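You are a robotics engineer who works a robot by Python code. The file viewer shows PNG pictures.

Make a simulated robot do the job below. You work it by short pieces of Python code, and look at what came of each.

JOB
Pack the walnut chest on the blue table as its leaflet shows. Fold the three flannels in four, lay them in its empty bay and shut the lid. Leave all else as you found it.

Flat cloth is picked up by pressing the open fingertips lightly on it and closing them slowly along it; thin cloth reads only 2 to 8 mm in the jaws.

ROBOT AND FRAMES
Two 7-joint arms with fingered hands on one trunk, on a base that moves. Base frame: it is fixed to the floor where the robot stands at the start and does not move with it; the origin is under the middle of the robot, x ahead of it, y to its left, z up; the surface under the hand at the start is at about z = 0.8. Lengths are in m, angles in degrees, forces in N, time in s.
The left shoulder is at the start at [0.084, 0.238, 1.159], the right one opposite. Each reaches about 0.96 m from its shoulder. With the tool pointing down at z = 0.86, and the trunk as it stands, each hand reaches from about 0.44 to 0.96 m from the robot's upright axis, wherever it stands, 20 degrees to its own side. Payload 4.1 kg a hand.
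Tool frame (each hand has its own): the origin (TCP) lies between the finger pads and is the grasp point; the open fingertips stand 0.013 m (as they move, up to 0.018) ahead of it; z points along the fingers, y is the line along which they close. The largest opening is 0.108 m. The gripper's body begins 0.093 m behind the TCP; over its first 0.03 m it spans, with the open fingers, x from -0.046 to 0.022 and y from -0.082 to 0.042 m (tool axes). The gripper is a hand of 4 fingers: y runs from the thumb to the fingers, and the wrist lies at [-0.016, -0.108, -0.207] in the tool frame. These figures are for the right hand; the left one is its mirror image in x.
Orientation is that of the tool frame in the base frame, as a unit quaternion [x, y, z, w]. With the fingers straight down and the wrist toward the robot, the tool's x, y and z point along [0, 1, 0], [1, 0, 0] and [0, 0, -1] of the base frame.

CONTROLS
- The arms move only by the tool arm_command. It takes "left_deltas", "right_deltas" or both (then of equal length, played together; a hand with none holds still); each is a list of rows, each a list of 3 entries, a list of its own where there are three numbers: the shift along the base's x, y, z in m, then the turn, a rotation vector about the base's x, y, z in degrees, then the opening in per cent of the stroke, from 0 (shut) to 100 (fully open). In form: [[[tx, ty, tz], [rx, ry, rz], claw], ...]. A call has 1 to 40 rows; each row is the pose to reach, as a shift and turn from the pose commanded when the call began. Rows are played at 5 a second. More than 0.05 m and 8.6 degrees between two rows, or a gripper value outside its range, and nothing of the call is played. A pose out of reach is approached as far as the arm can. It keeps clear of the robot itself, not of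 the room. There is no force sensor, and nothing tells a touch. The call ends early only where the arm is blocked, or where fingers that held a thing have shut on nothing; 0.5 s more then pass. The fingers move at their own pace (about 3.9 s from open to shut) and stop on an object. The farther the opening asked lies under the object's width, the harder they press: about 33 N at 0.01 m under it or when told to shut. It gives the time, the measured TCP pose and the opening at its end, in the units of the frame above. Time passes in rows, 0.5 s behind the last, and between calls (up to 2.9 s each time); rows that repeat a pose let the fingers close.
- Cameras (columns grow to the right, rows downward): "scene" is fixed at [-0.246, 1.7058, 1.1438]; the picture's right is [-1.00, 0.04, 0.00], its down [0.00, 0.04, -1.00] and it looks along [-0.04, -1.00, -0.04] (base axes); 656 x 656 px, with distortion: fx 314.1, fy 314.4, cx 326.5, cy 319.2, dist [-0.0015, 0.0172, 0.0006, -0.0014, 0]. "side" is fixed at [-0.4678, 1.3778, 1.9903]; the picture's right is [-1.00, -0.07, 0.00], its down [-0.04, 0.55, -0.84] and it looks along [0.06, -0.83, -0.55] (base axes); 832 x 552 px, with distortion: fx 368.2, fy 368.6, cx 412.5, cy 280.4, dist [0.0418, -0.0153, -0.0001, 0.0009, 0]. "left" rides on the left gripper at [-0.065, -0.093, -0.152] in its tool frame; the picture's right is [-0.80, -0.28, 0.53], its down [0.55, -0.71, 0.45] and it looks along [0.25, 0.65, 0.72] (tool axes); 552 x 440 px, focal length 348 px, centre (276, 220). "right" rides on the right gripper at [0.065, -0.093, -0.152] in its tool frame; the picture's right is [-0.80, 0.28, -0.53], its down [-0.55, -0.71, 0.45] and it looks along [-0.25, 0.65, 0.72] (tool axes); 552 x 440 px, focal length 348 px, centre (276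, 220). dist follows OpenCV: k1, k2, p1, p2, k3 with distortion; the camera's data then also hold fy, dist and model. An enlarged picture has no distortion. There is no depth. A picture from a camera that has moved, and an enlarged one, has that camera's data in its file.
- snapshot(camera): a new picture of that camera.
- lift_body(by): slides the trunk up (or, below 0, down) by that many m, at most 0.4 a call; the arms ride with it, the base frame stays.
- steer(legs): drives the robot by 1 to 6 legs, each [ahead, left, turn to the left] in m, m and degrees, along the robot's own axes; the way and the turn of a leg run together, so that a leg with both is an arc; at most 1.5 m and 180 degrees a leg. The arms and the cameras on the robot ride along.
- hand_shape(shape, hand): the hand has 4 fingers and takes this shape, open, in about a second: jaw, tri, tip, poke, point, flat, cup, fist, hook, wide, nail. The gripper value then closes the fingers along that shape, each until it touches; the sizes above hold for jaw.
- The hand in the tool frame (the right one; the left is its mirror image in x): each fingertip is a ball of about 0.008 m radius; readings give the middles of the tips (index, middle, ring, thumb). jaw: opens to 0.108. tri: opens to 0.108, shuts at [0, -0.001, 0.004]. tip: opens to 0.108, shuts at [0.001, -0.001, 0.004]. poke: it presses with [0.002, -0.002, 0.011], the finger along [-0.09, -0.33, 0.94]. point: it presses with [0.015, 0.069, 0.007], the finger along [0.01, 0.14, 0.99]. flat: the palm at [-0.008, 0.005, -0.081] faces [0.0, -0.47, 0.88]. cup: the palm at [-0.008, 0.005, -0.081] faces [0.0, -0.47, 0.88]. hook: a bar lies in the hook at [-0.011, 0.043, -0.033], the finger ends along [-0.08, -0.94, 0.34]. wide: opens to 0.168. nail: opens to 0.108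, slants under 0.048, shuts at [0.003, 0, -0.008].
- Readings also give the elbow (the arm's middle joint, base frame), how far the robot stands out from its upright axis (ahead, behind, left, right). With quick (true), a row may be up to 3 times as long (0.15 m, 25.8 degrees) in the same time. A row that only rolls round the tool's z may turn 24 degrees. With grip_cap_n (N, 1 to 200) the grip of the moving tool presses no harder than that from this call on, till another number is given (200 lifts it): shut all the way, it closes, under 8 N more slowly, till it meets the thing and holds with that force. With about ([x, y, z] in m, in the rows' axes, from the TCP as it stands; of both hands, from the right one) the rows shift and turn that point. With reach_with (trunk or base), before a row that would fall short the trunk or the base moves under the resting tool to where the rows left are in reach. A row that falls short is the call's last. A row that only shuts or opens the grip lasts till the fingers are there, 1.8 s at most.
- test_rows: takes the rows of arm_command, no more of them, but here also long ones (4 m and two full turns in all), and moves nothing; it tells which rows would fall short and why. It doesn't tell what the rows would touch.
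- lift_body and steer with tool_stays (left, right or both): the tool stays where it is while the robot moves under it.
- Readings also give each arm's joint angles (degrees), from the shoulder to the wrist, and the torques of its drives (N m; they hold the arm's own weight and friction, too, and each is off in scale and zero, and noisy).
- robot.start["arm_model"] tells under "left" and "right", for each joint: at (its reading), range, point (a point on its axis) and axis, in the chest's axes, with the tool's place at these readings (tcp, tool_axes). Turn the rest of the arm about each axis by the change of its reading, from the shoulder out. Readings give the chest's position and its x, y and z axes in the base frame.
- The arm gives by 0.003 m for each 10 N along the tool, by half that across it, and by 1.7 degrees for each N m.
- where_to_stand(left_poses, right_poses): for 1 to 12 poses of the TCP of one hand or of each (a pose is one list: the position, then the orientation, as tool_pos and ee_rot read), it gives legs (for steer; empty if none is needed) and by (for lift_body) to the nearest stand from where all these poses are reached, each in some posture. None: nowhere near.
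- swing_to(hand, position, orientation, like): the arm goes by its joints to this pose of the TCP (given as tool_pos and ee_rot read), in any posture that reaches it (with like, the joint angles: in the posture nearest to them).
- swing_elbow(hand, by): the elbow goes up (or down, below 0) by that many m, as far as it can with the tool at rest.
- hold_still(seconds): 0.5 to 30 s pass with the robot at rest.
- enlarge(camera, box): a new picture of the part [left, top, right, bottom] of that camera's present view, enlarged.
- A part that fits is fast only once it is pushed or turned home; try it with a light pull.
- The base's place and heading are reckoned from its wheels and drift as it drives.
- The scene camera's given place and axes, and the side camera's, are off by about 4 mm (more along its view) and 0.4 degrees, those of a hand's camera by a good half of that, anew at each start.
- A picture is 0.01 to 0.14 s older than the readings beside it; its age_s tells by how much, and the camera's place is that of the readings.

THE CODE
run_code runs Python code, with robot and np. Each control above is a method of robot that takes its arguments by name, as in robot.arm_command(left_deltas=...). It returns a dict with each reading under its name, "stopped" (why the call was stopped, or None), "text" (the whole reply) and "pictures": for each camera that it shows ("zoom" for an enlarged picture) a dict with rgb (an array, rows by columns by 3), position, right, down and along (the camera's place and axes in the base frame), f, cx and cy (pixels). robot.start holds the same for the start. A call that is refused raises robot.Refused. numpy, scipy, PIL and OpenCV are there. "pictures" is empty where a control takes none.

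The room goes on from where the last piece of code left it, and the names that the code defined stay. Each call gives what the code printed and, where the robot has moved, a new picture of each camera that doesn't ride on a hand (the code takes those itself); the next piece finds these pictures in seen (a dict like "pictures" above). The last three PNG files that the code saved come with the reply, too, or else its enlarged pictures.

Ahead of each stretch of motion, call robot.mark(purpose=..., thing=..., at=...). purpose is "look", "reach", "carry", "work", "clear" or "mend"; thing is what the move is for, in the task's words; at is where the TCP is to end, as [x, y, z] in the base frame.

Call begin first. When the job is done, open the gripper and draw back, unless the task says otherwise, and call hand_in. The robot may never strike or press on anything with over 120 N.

Request:
begin()

```text
The code runs in /workdir/runs/start0.
time: 0.0
left_tool_pos: [0.531, 0.3855, 1.1401]
left_ee_rot: [0.708, 0.706, 0.0, 0.001]
left_opening: 0.1075
left_shape: jaw
left_fingertips: [[-0.009, 0.0613, 0.0042], [0.0101, 0.0619, 0.004], [0.0283, 0.0619, 0.0], [0.007, -0.0604, 0.0018]]
left_joint angles: [39.3, 81.6, -2.9, 131.1, 79.6, -96.2, 51.7]
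left_joint torques: [11.51, 12.91, 8.41, -4.02, -1.17, 0.54, 0.05]
left_elbow: [0.214, 0.599, 1.156]
right_tool_pos: [0.559, -0.0609, 1.1616]
right_ee_rot: [0.707, 0.707, -0.001, 0.001]
right_opening: 0.1078
right_shape: jaw
right_fingertips: [[0.0097, 0.0609, 0.0042], [-0.0097, 0.0622, 0.003], [-0.0281, 0.0617, 0.0], [-0.0065, -0.0602, 0.0022]]
right_joint angles: [97.6, 51.6, -55.3, 105.5, -104.3, 98.9, -108.2]
right_joint torques: [13.11, 8.73, 7.32, -1.28, 0.01, 0.1, -0.07]
right_elbow: [0.417, -0.4, 1.294]
trunk travel left (down, up): [-0.66, 0.28]
robot x, y, heading: [-0.0035, -0.0017, -0.1]
stands out: [0.64, 0.29, 0.68, 0.47]
chest position: [0.0043, 0.0014, 1.1535]
chest axes: [[1.0, 0.0, -0.0037], [0.0, 1.0, -0.0012], [0.0037, 0.0012, 1.0]]
at 0 s; pictures: scene, side
```

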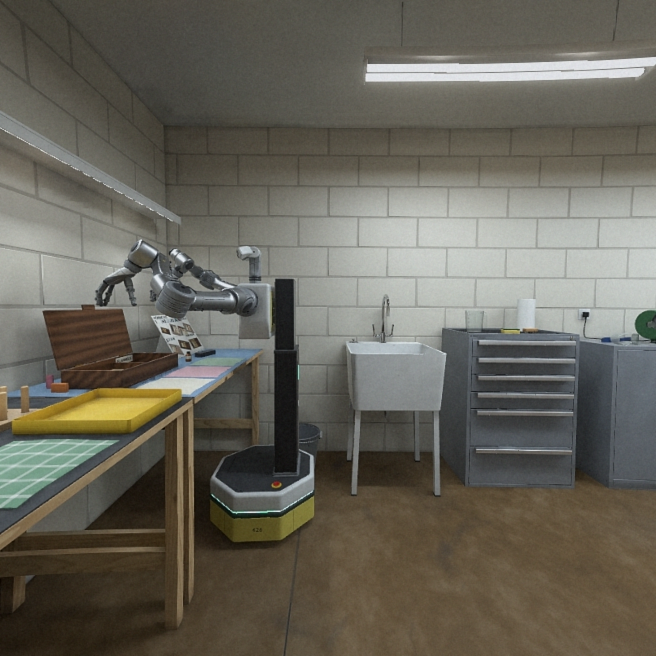

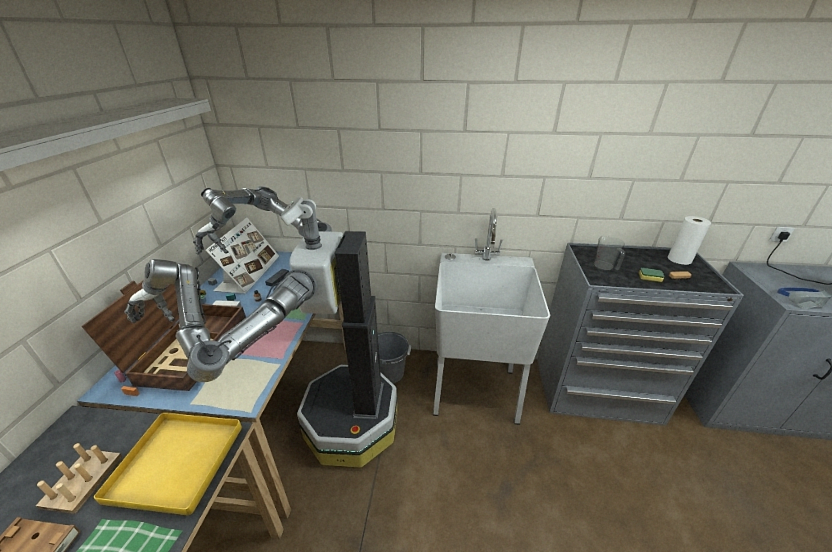

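```python
from PIL import Image
import cv2, json
def save(p,name,scale=1):
    im=Image.fromarray(np.asarray(p['rgb']).astype(np.uint8))
    if scale!=1: im=im.resize((int(im.width*scale),int(im.height*scale)),Image.LANCZOS)
    im.save(name)
print(robot.start.keys())
print({k:v for k,v in robot.start['pictures']['side'].items() if k!='rgb'})
L=robot.snapshot(camera='left'); R=robot.snapshot(camera='right')
print(L['text'])
L0=L['pictures']['left']; R0=R['pictures']['right']
print({k:v for k,v in L0.items() if k!='rgb'})
save(L0,'l.png',2); save(R0,'r.png',2)
z=robot.enlarge(camera='side',box=[70,200,330,430])
print(z['text'])
save(z['pictures']['zoom'],'z.png')
```

```text
dict_keys(['stopped', 'text', 'time', 'left_tool_pos', 'left_ee_rot', 'left_opening', 'left_shape', 'left_fingertips', 'left_joint angles', 'left_joint torques', 'left_elbow', 'right_tool_pos', 'right_ee_rot', 'right_opening', 'right_shape', 'right_fingertips', 'right_joint angles', 'right_joint torques', 'right_elbow', 'trunk travel left (down, up)', 'robot x, y, heading', 'stands out', 'chest position', 'chest axes', 'pictures', 'arm_model'])
{'position': array([-0.4678,  1.3778,  1.9903]), 'right': array([-0.9978, -0.0662,  0.    ]), 'down': array([-0.0363,  0.5476, -0.8359]), 'along': array([ 0.0553, -0.8341, -0.5488]), 'f': 368.2, 'cx': 412.5, 'cy': 280.4, 'fy': 368.6, 'dist': array([ 0.0418, -0.0153, -0.0001,  0.0009,  0.    ]), 'model': 'radial', 'age_s': 0.101}
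taken
{'position': array([0.4385, 0.3211, 1.2915]), 'right': array([-0.2829, -0.7979, -0.5323]), 'down': array([-0.7053,  0.5491, -0.4482]), 'along': array([ 0.65  ,  0.2486, -0.7181]), 'f': 347.9, 'cx': 276.0, 'cy': 220.0, 'age_s': 0.099}
2.41 times; it has an f, cx and cy of its own
at 0 s; pictures: l.png, r.png, z.png
```

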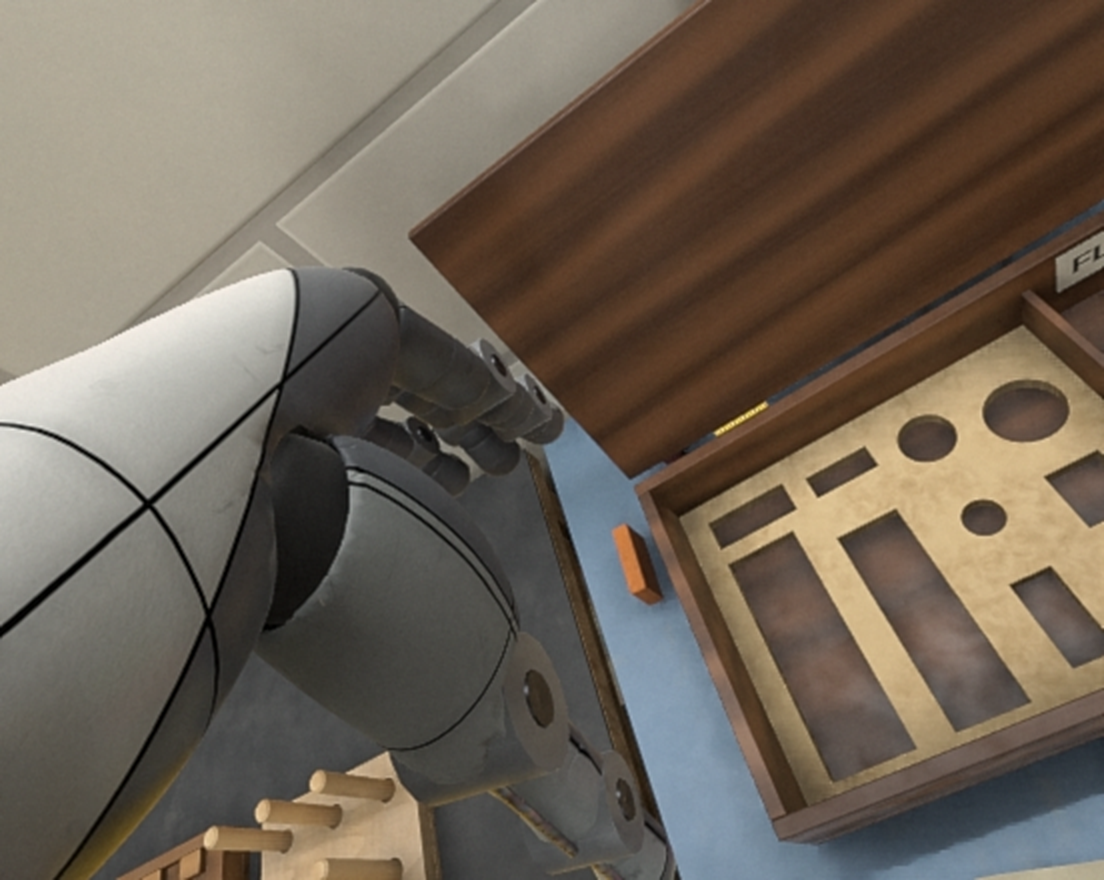

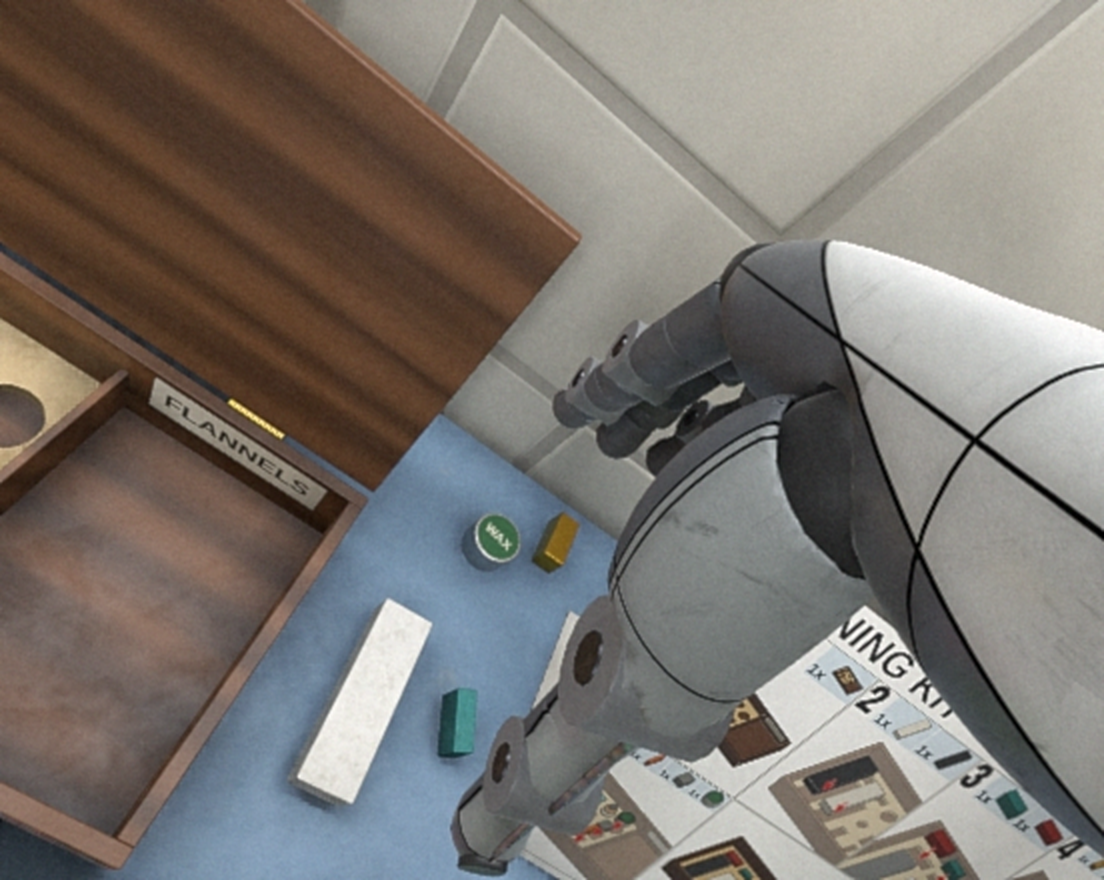

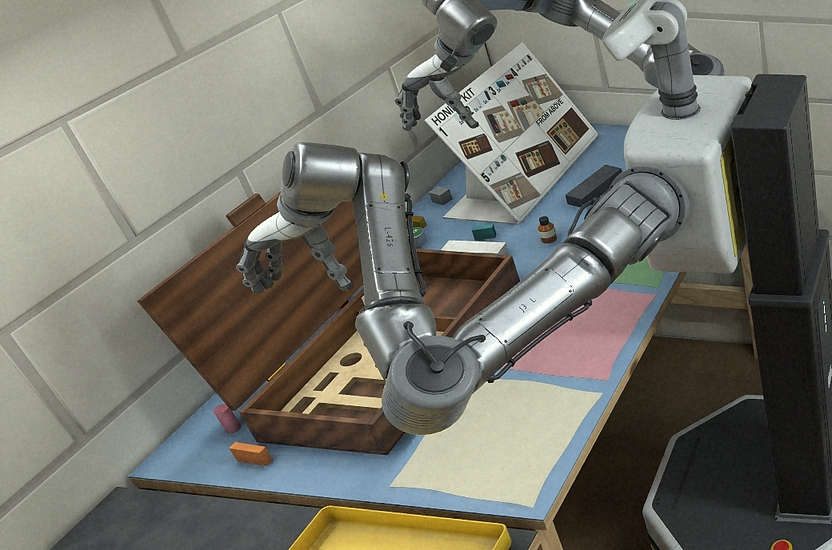

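```python
z1=robot.enlarge(camera='side',box=[200,212,290,298]); save(z1['pictures']['zoom'],'z1.png',1.5); print(z1['text'])
z2=robot.enlarge(camera='scene',box=[140,305,220,375]); save(z2['pictures']['zoom'],'z2.png',1.3); print(z2['text'])
z3=robot.enlarge(camera='right',box=[250,290,552,440]); save(z3['pictures']['zoom'],'z3.png',2); print(z3['text'])
```

```text
6.44 times; it has an f, cx and cy of its own
8.26 times; it has an f, cx and cy of its own
1.83 times; it has an f, cx and cy of its own
at 0 s; pictures: z1.png, z2.png, z3.png
```

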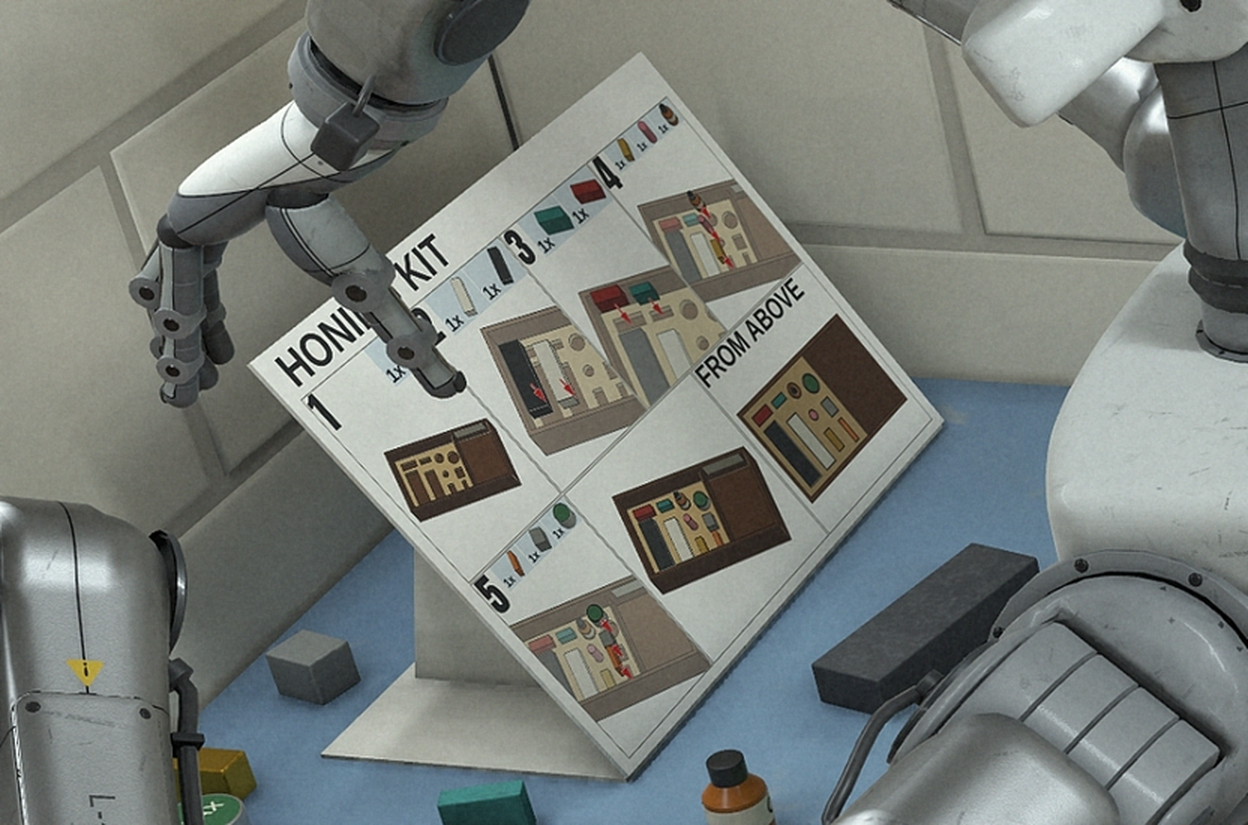

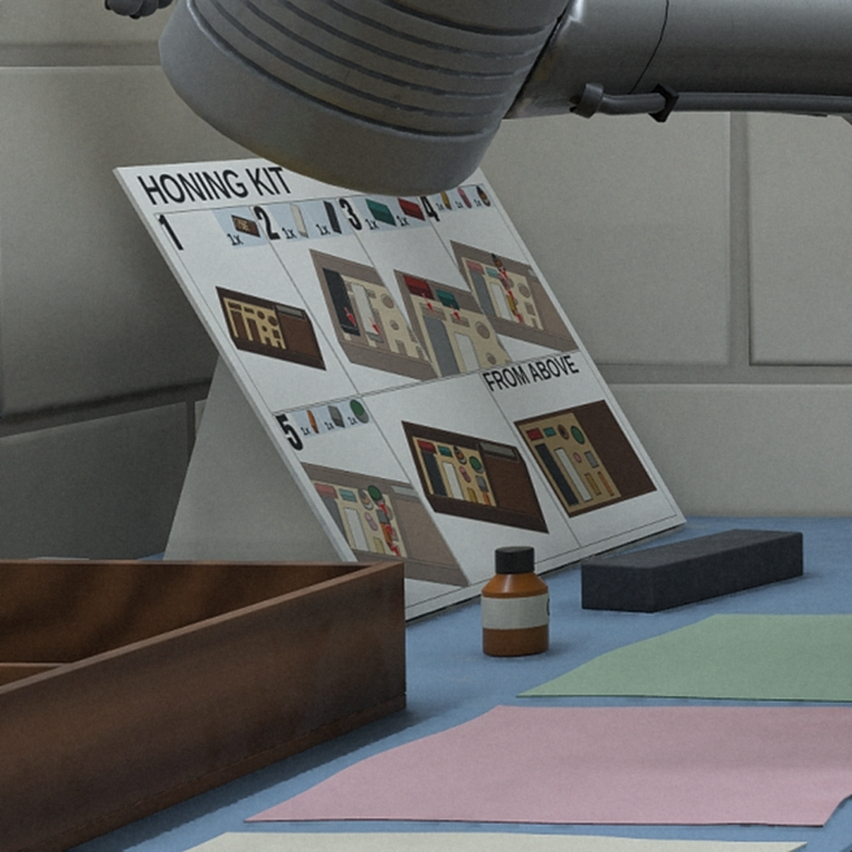

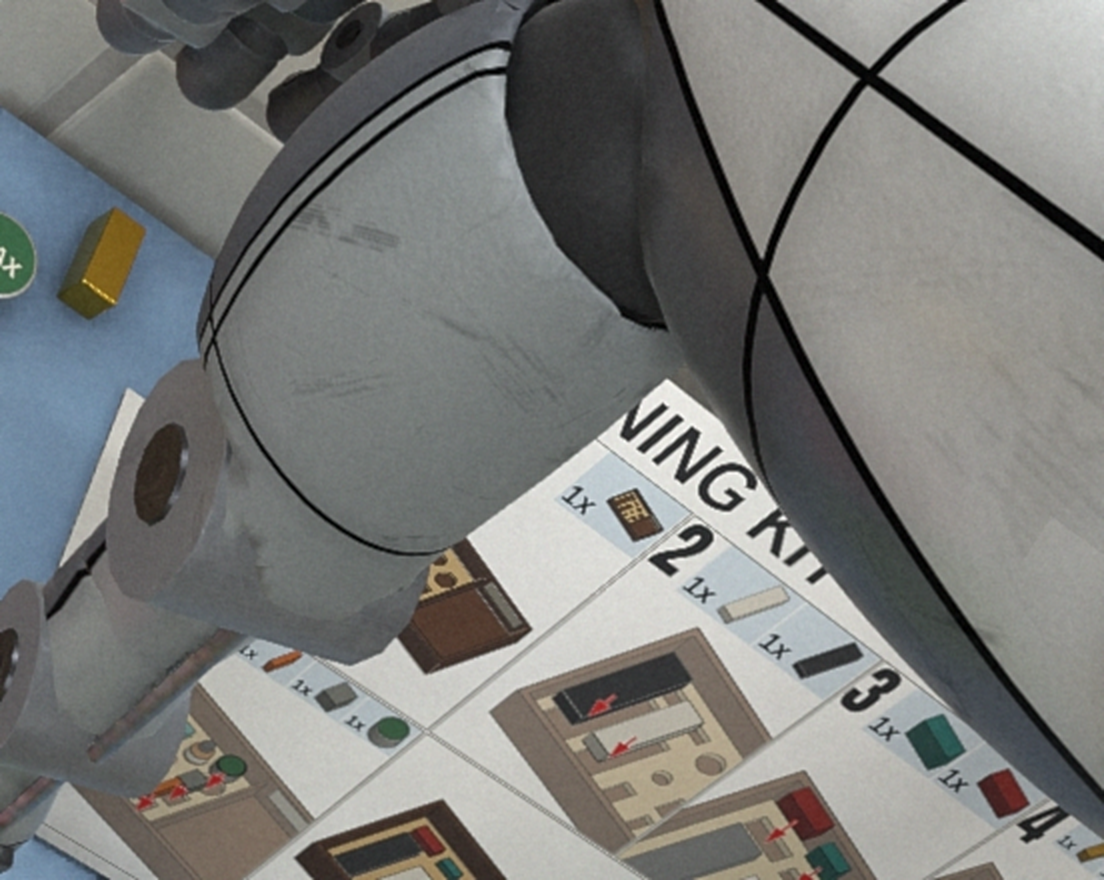

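```python
def ray(p,u,v):
    fx=p['f']; fy=p.get('fy',fx)
    if 'dist' in p and p['dist'] is not None and np.any(p['dist']):
        K=np.array([[fx,0,p['cx']],[0,fy,p['cy']],[0,0,1.]])
        x,y=cv2.undistortPoints(np.array([[[u,v]]],float),K,np.array(p['dist'],float))[0,0]
    else:
        x=(u-p['cx'])/fx; y=(v-p['cy'])/fy
    d=np.array(p['along'])+x*np.array(p['right'])+y*np.array(p['down'])
    return np.array(p['position'],float),d/np.linalg.norm(d)
def onz(p,u,v,z):
    o,d=ray(p,u,v); return o+d*(z-o[2])/d[2]
def proj(p,P):
    P=np.atleast_2d(np.array(P,float))-np.array(p['position'])
    x=P@np.array(p['right']);y=P@np.array(p['down']);z=P@np.array(p['along'])
    x=x/z;y=y/z
    fx=p['f']; fy=p.get('fy',fx)
    if 'dist' in p and p['dist'] is not None:
        k1,k2,p1,p2,k3=p['dist']; r2=x*x+y*y; c=1+k1*r2+k2*r2*r2+k3*r2**3
        x,y=x*c+2*p1*x*y+p2*(r2+2*x*x), y*c+p1*(r2+2*y*y)+2*p2*x*y
    return np.stack([fx*x+p['cx'],fy*y+p['cy']],-1)
def tri(obs):
    A=np.zeros((3,3));b=np.zeros(3);rs=[]
    for p,u,v in obs:
        o,d=ray(p,u,v);M=np.eye(3)-np.outer(d,d);A+=M;b+=M@o;rs.append((o,M))
    P=np.linalg.solve(A,b)
    return P,[round(float(np.linalg.norm(M@(P-o))),4) for o,M in rs]
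def ortho(p,z,x0,x1,y0,y1,res=0.001,grid=0.05,name=None):
    # up = +x, left = +y
    xs=np.arange(x1,x0,-res); ys=np.arange(y1,y0,-res)
    X,Y=np.meshgrid(xs,ys,indexing='ij')
    P=np.stack([X.ravel(),Y.ravel(),np.full(X.size,z)],-1)
    uv=proj(p,P).astype(np.float32)
    bad=((P-np.array(p['position']))@np.array(p['along']))<=0
    uv[bad]=-10
    im=cv2.remap(np.asarray(p['rgb']).astype(np.uint8),uv[:,0].reshape(X.shape),uv[:,1].reshape(X.shape),cv2.INTER_CUBIC)
    im=np.ascontiguousarray(im)
    if grid:
        ov=im.copy()
        for x in np.arange(np.ceil(x0/grid)*grid,x1,grid):
            r=int(round((x1-x)/res)); cv2.line(ov,(0,r),(im.shape[1],r),(255,255,0),1); cv2.putText(im,'%.2f'%x,(2,r-2),0,0.4,(255,255,0),1);cv2.putText(ov,'%.2f'%x,(2,r-2),0,0.4,(255,255,0),1)
        for y in np.arange(np.ceil(y0/grid)*grid,y1,grid):
            c=int(round((y1-y)/res)); cv2.line(ov,(c,0),(c,im.shape[0]),(255,255,0),1); cv2.putText(im,'%.2f'%y,(c+2,12),0,0.4,(255,255,0),1);cv2.putText(ov,'%.2f'%y,(c+2,12),0,0.4,(255,255,0),1)
        im=cv2.addWeighted(im,0.7,ov,0.3,0)
    if name: Image.fromarray(im).save(name)
    return im
Z1=z1['pictures']['zoom']
src=np.float32([[247,363],[641,52],[943,420],[628,776]])/1.5
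dst=np.float32([[0,0],[1400,0],[1400,1000],[0,1000]])
H=cv2.getPerspectiveTransform(src,dst)
Image.fromarray(cv2.warpPerspective(np.asarray(Z1['rgb']).astype(np.uint8),H,(1400,1000),flags=cv2.INTER_CUBIC)).save('leaf.png')
za=robot.enlarge(camera='side',box=[170,255,320,355])['pictures']['zoom']; save(za,'za.png',1.5)
zb=robot.enlarge(camera='scene',box=[20,300,270,420])['pictures']['zoom']; save(zb,'zb.png',2)
```

```text
at 0 s; pictures: leaf.png, za.png, zb.png
```

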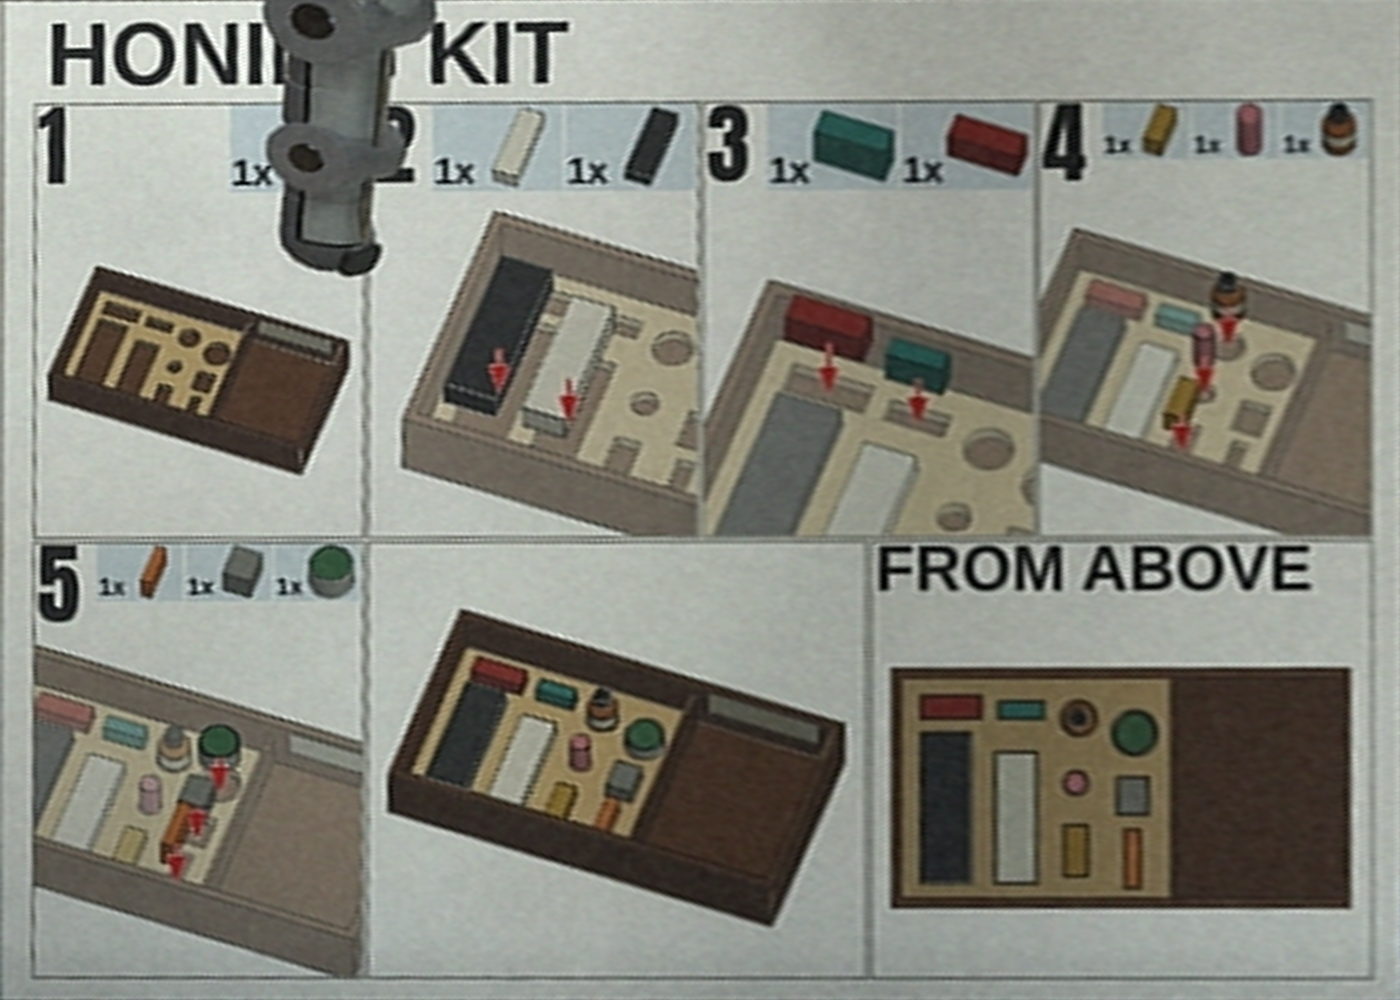

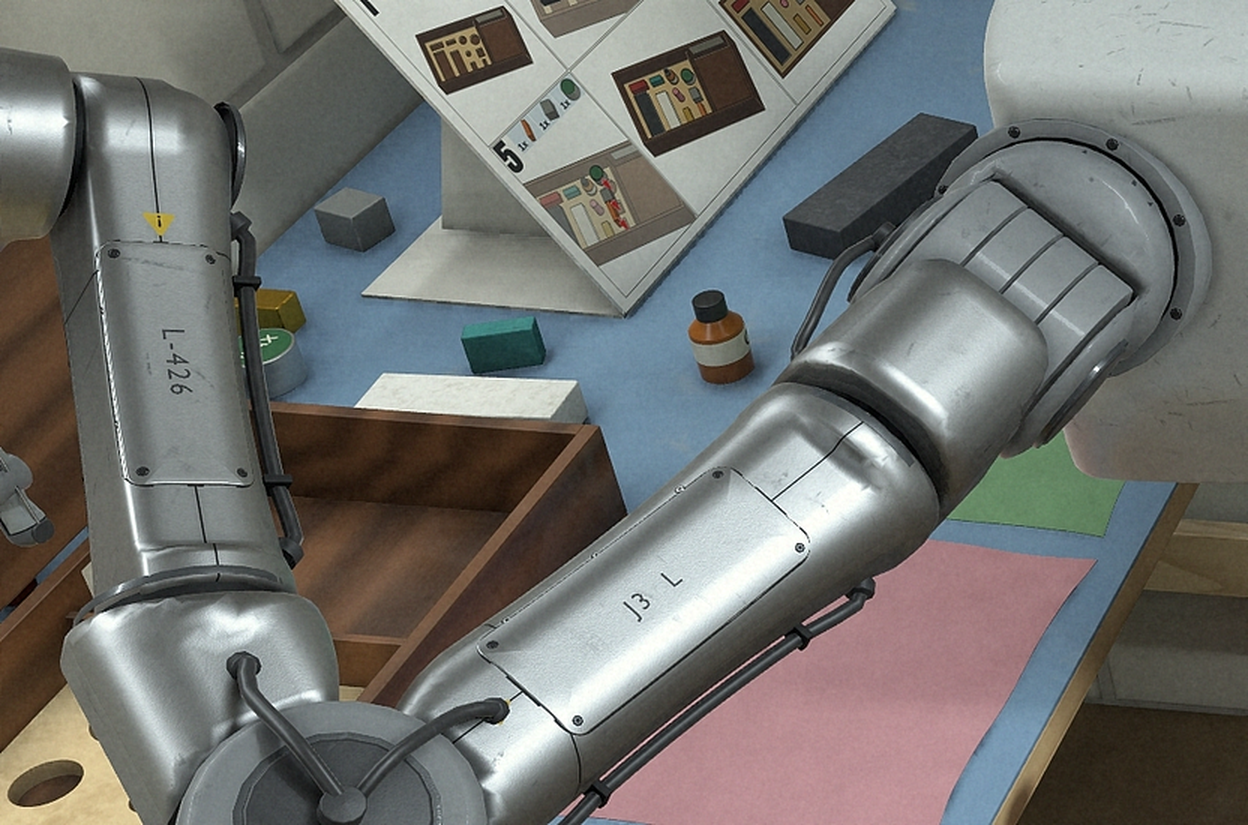

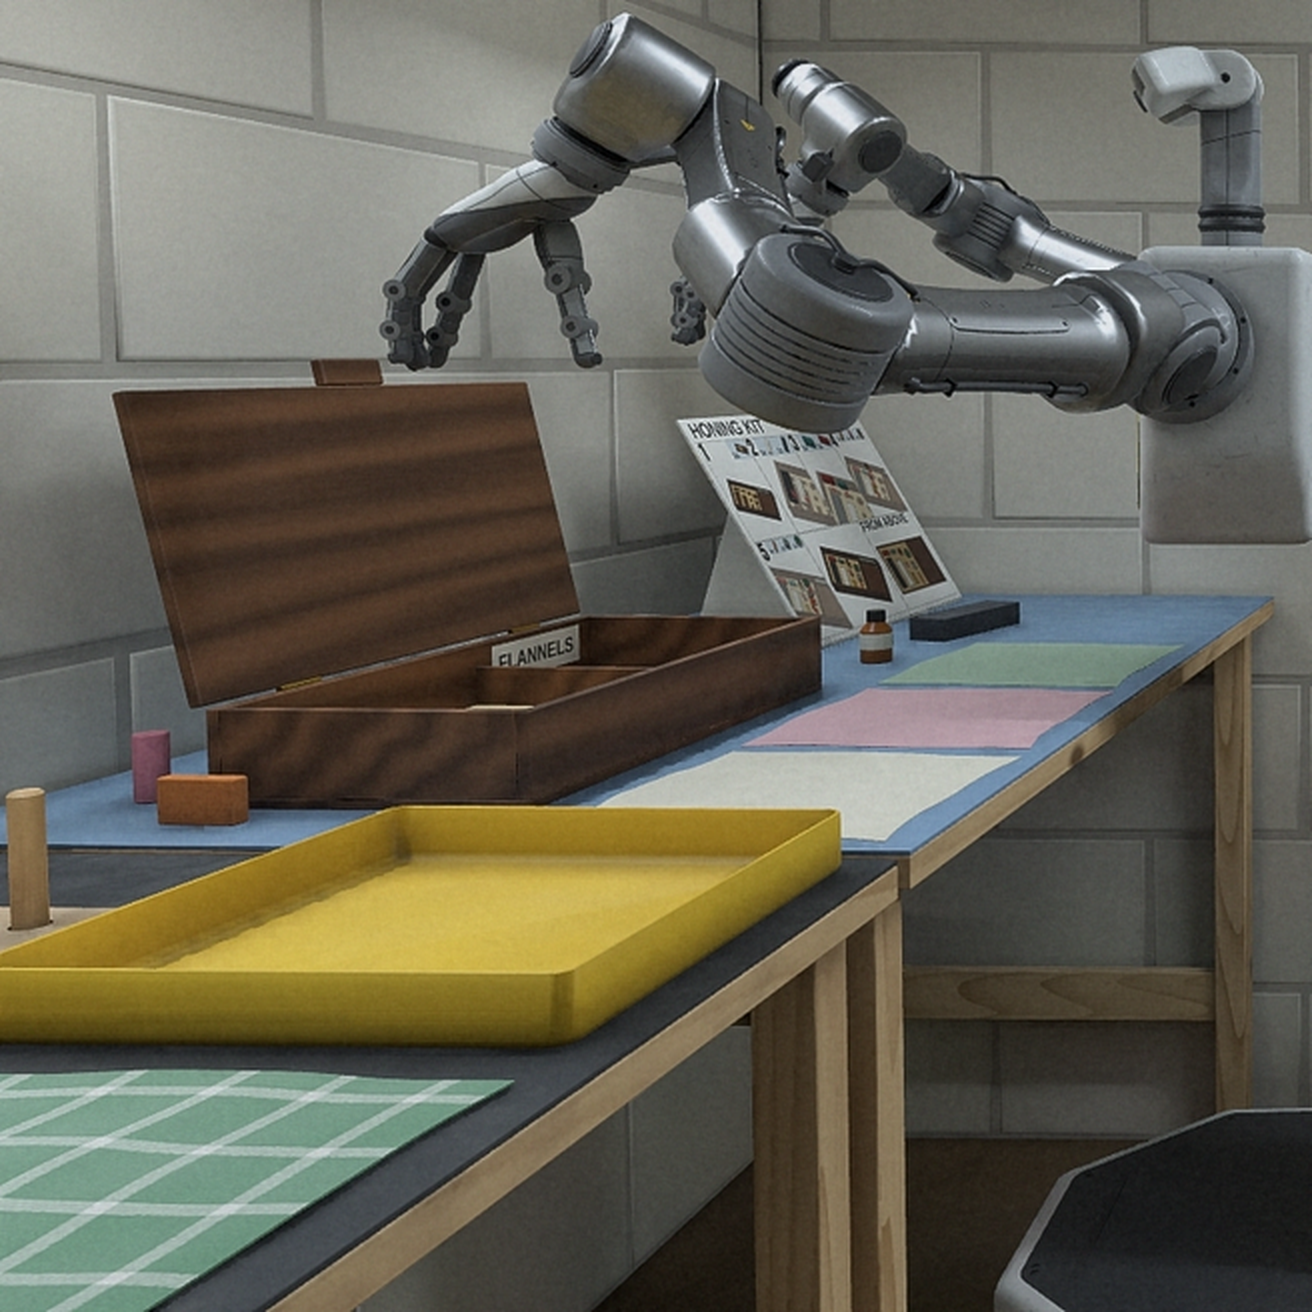

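```python
S0=robot.start['pictures']['side']; C0=robot.start['pictures']['scene']
zc=robot.enlarge(camera='side',box=[70,320,210,420])['pictures']['zoom']; save(zc,'zc.png',1.5)
zd=robot.enlarge(camera='scene',box=[20,350,130,410])['pictures']['zoom']; save(zd,'zd.png',2)
ze=robot.enlarge(camera='side',box=[170,300,320,425])['pictures']['zoom']; save(ze,'ze.png',1.5)
```

```text
at 0 s; pictures: zc.png, zd.png, ze.png
```

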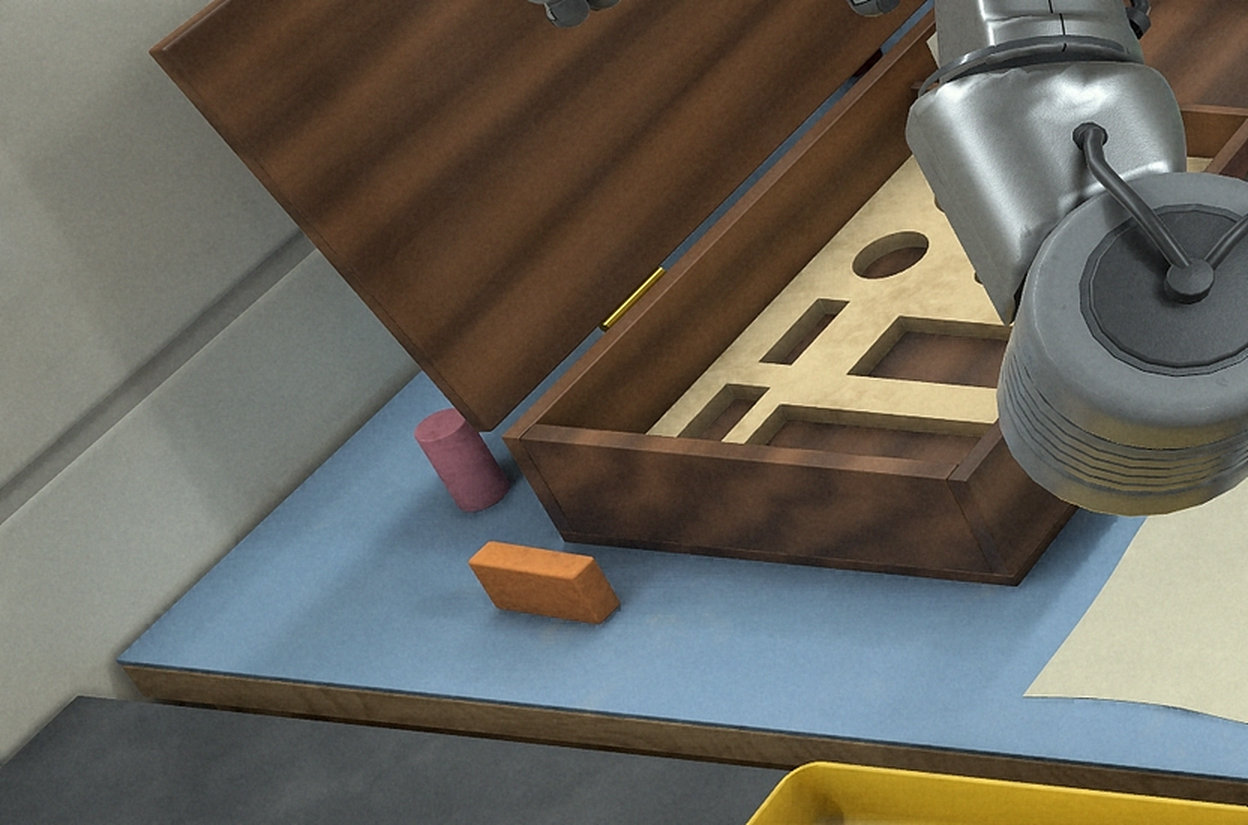

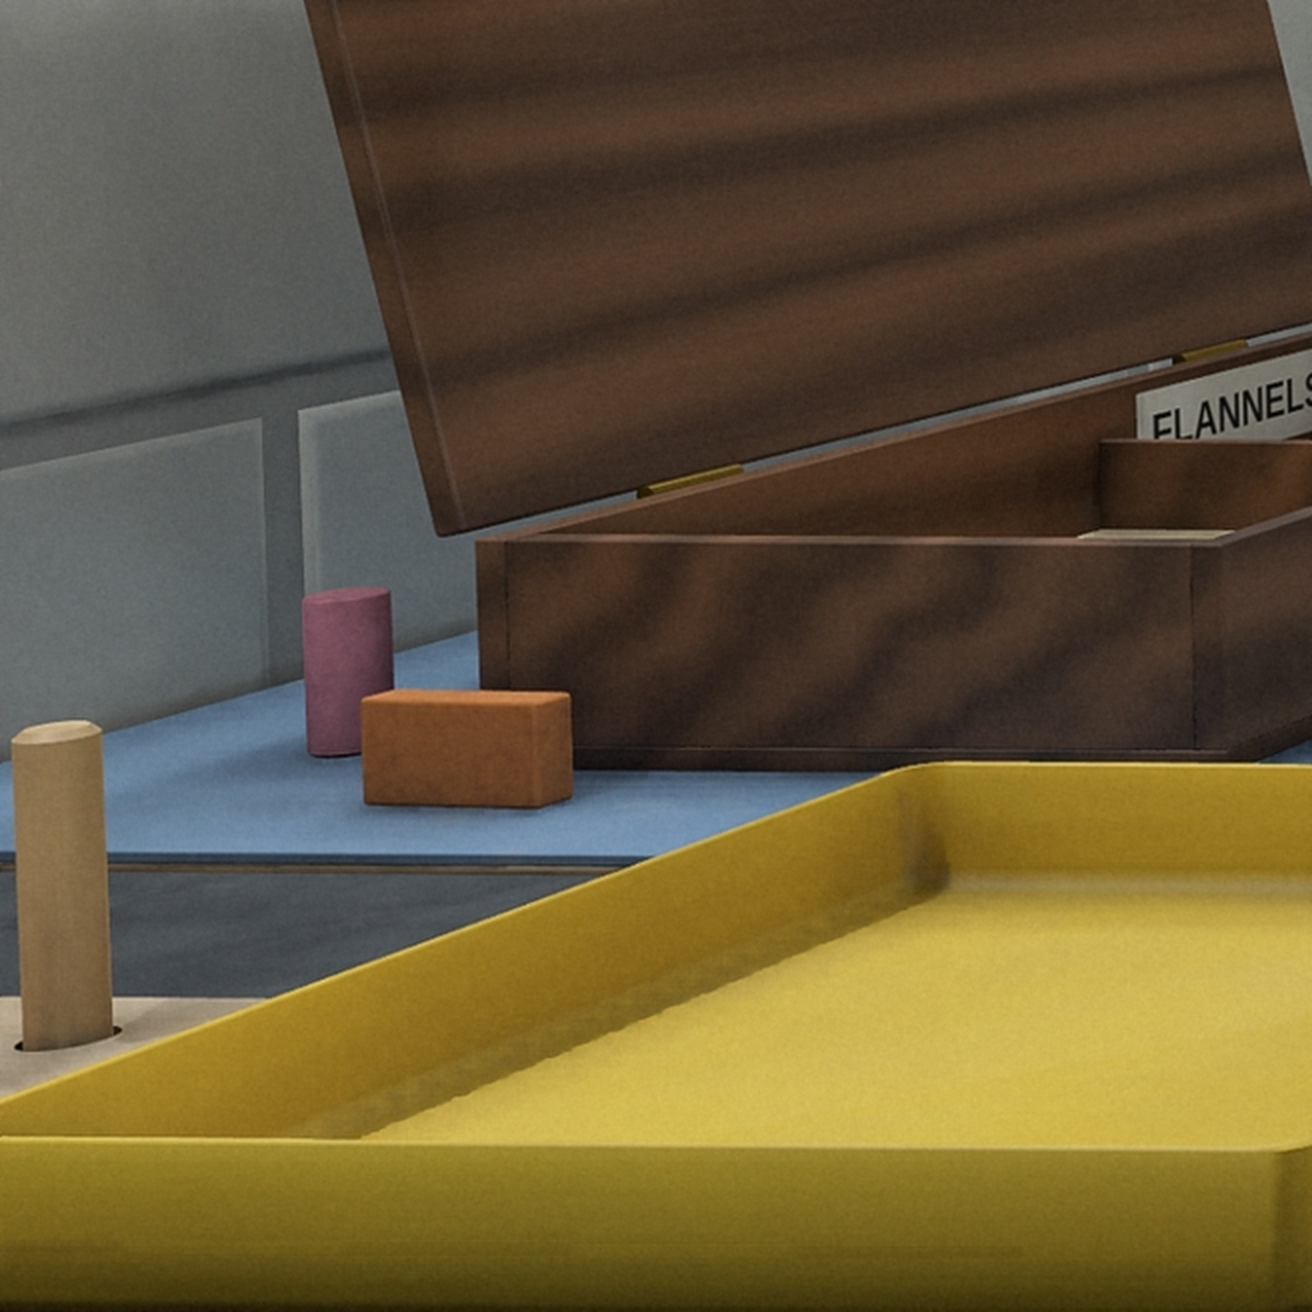

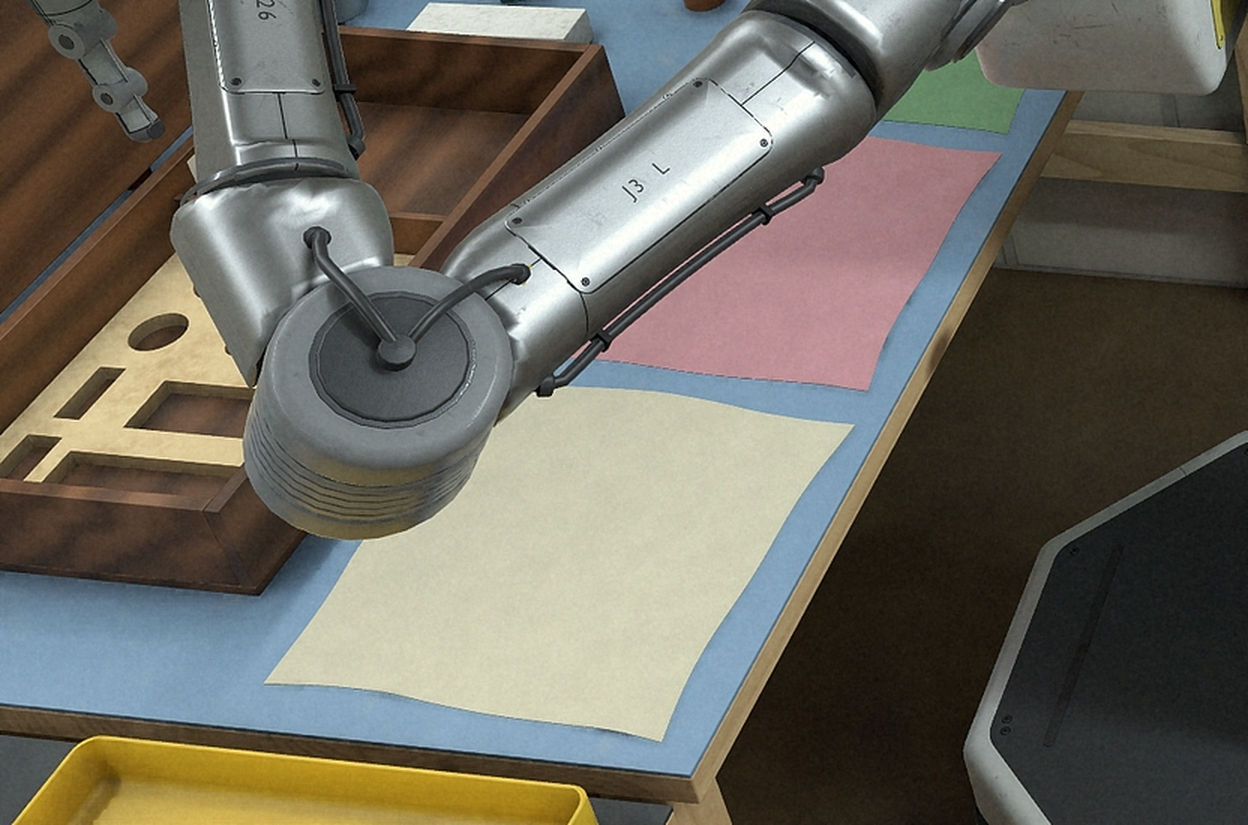

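```python
zf=robot.enlarge(camera='side',box=[150,310,190,345])['pictures']['zoom']; 
def bright(p,name,s=1,g=0.6):
    a=(np.asarray(p['rgb'])/255.)**g*255
    save({'rgb':a},name,s)
bright(zf,'zf.png',1.2)
zg=robot.enlarge(camera='left',box=[300,90,552,260])['pictures']['zoom']; bright(zg,'zg.png',2.4)
zh=robot.enlarge(camera='right',box=[0,110,200,260])['pictures']['zoom']; bright(zh,'zh.png',2.4)
```

```text
at 0 s; pictures: zf.png, zg.png, zh.png
```

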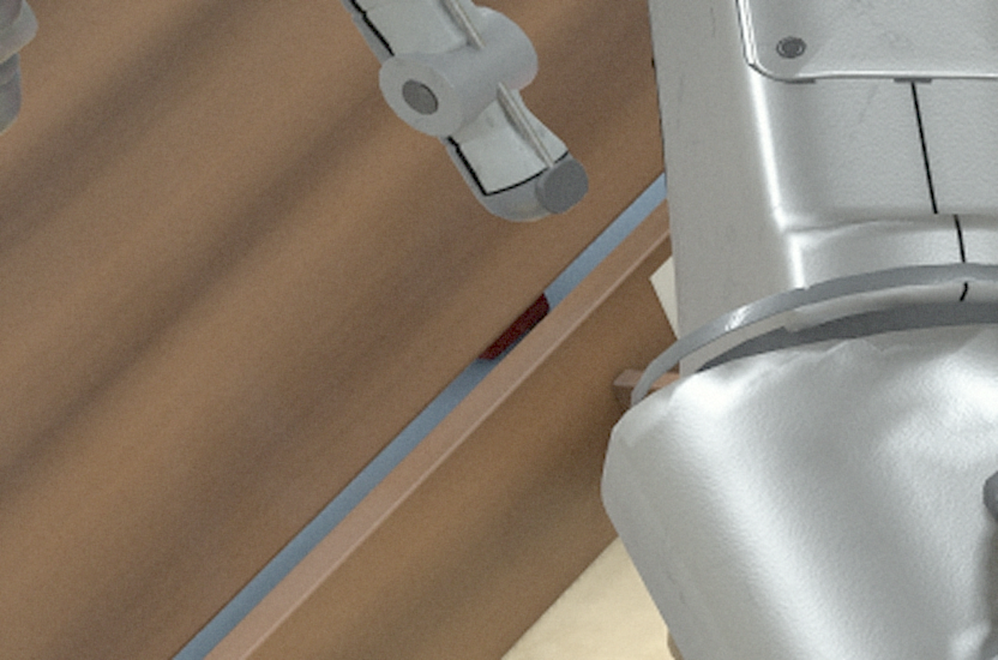

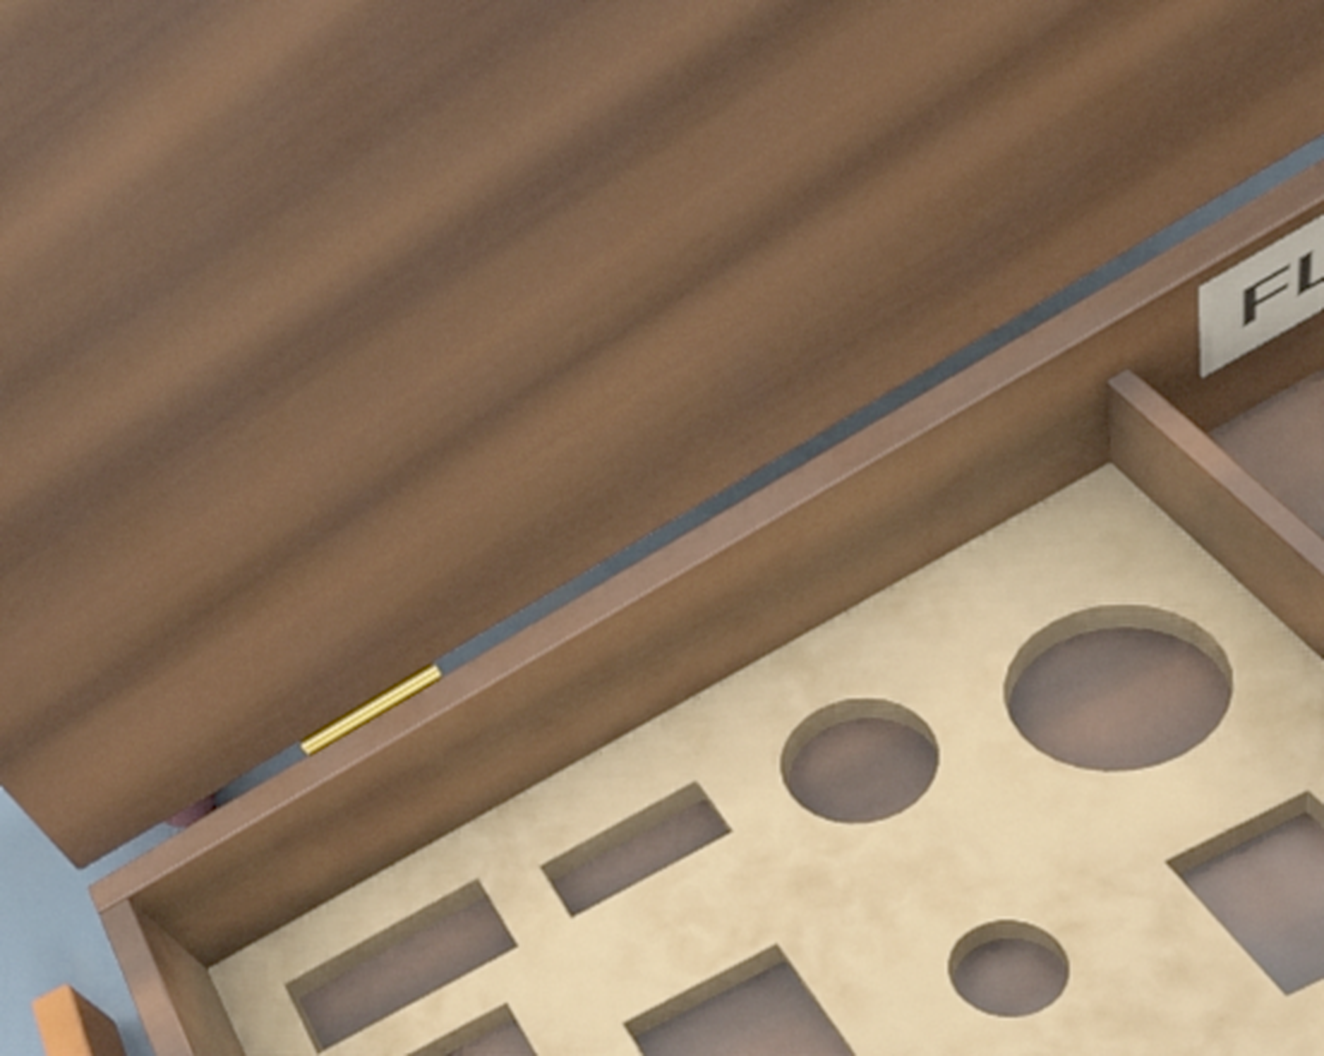

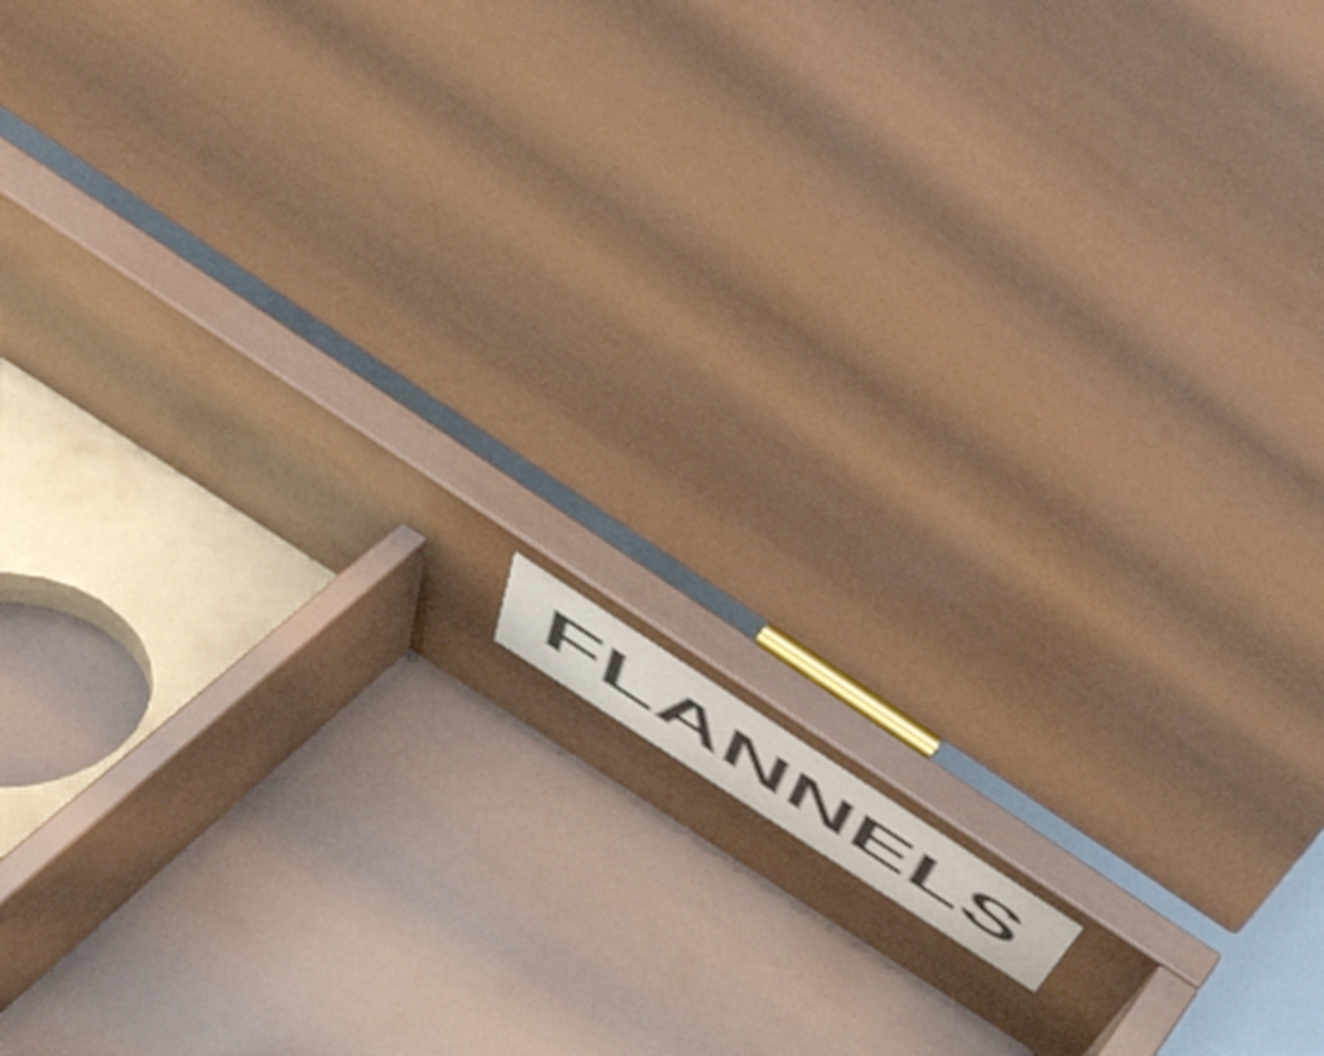

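```python
def o(p,u,v,s): return (p,(u+0.5)/s-0.5,(v+0.5)/s-0.5)
pts={
'BL':[o(L0,637,485,2),o(zc,503,436,1.5),o(zd,477,541,2)],
'FL':[o(L0,780,838,2),o(zc,963,482,1.5),o(zd,1222,546,2)],
'FR':[o(R0,121,867,2),o(za,599,426,1.5),o(zb,821,617,2)],
'lidTL':[o(L0,410,236,2),o(zc,150,50,1.5),o(zb,113,393,2)],
'lidTR':[o(R0,580,238,2),o(zb,527,383,2)],
'div':[o(zg,1127,371,2.4),o(zh,405,525,2.4)],
'label':[o(zg,1199,286,2.4),o(zh,516,552,2.4),o(zd,1136,392,2)],
'labelb':[o(zg,1202,376,2.4),o(zh,495,640,2.4)],
'tableFL':[o(ze,692,775,1.5),o(zb,908,853,2)],
'cream FL':[o(ze,662,741,1.5),o(zb,884,841,2)],
'cream FR':[o(ze,853,425,1.5),o(zb,1020,756,2)],
'pink FL':[o(ze,868,390,1.5),o(zb,1030,748,2)],
'white top':[o(R0,354,802,2),o(za,578,380,1.5)],
'white top2':[o(R0,431,624,2),o(za,384,373,1.5)],
'orange':[o(L0,626,523,2),o(zc,489,541,1.5),o(zd,395,689,2)],
}
for k,v in pts.items():
    P,e=tri(v);print(k,P.round(4),e)
```

```text
BL [0.7335 0.421  0.8804] [0.0066, 0.0068, 0.0126]
FL [0.4963 0.4332 0.8808] [0.0048, 0.0069, 0.0099]
FR [ 0.4766 -0.0244  0.8827] [0.0025, 0.0114, 0.01]
lidTL [0.7935 0.4206 1.1142] [0.0076, 0.0057, 0.0129]
lidTR [ 0.7696 -0.0359  1.1208] [0.0075, 0.0075]
div [0.7085 0.1384 0.8595] [0.0029, 0.0029]
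label [0.7108 0.1209 0.8797] [0.0078, 0.0052, 0.011]
labelb [0.7109 0.118  0.8342] [0.0024, 0.0024]
tableFL [0.1805 0.544  0.8075] [0.0085, 0.0085]
cream FL [0.2043 0.5256 0.811 ] [0.0078, 0.0078]
cream FR [0.1845 0.281  0.8132] [0.0089, 0.0089]
pink FL [0.186  0.2492 0.8127] [0.0087, 0.0087]
white top [ 0.5509 -0.1349  0.8229] [0.0045, 0.0045]
white top2 [ 0.6765 -0.1308  0.8269] [0.0045, 0.0045]
orange [0.7365 0.4512 0.8403] [0.0062, 0.0069, 0.0125]
at 0 s; pictures: none, as the robot has not moved
```

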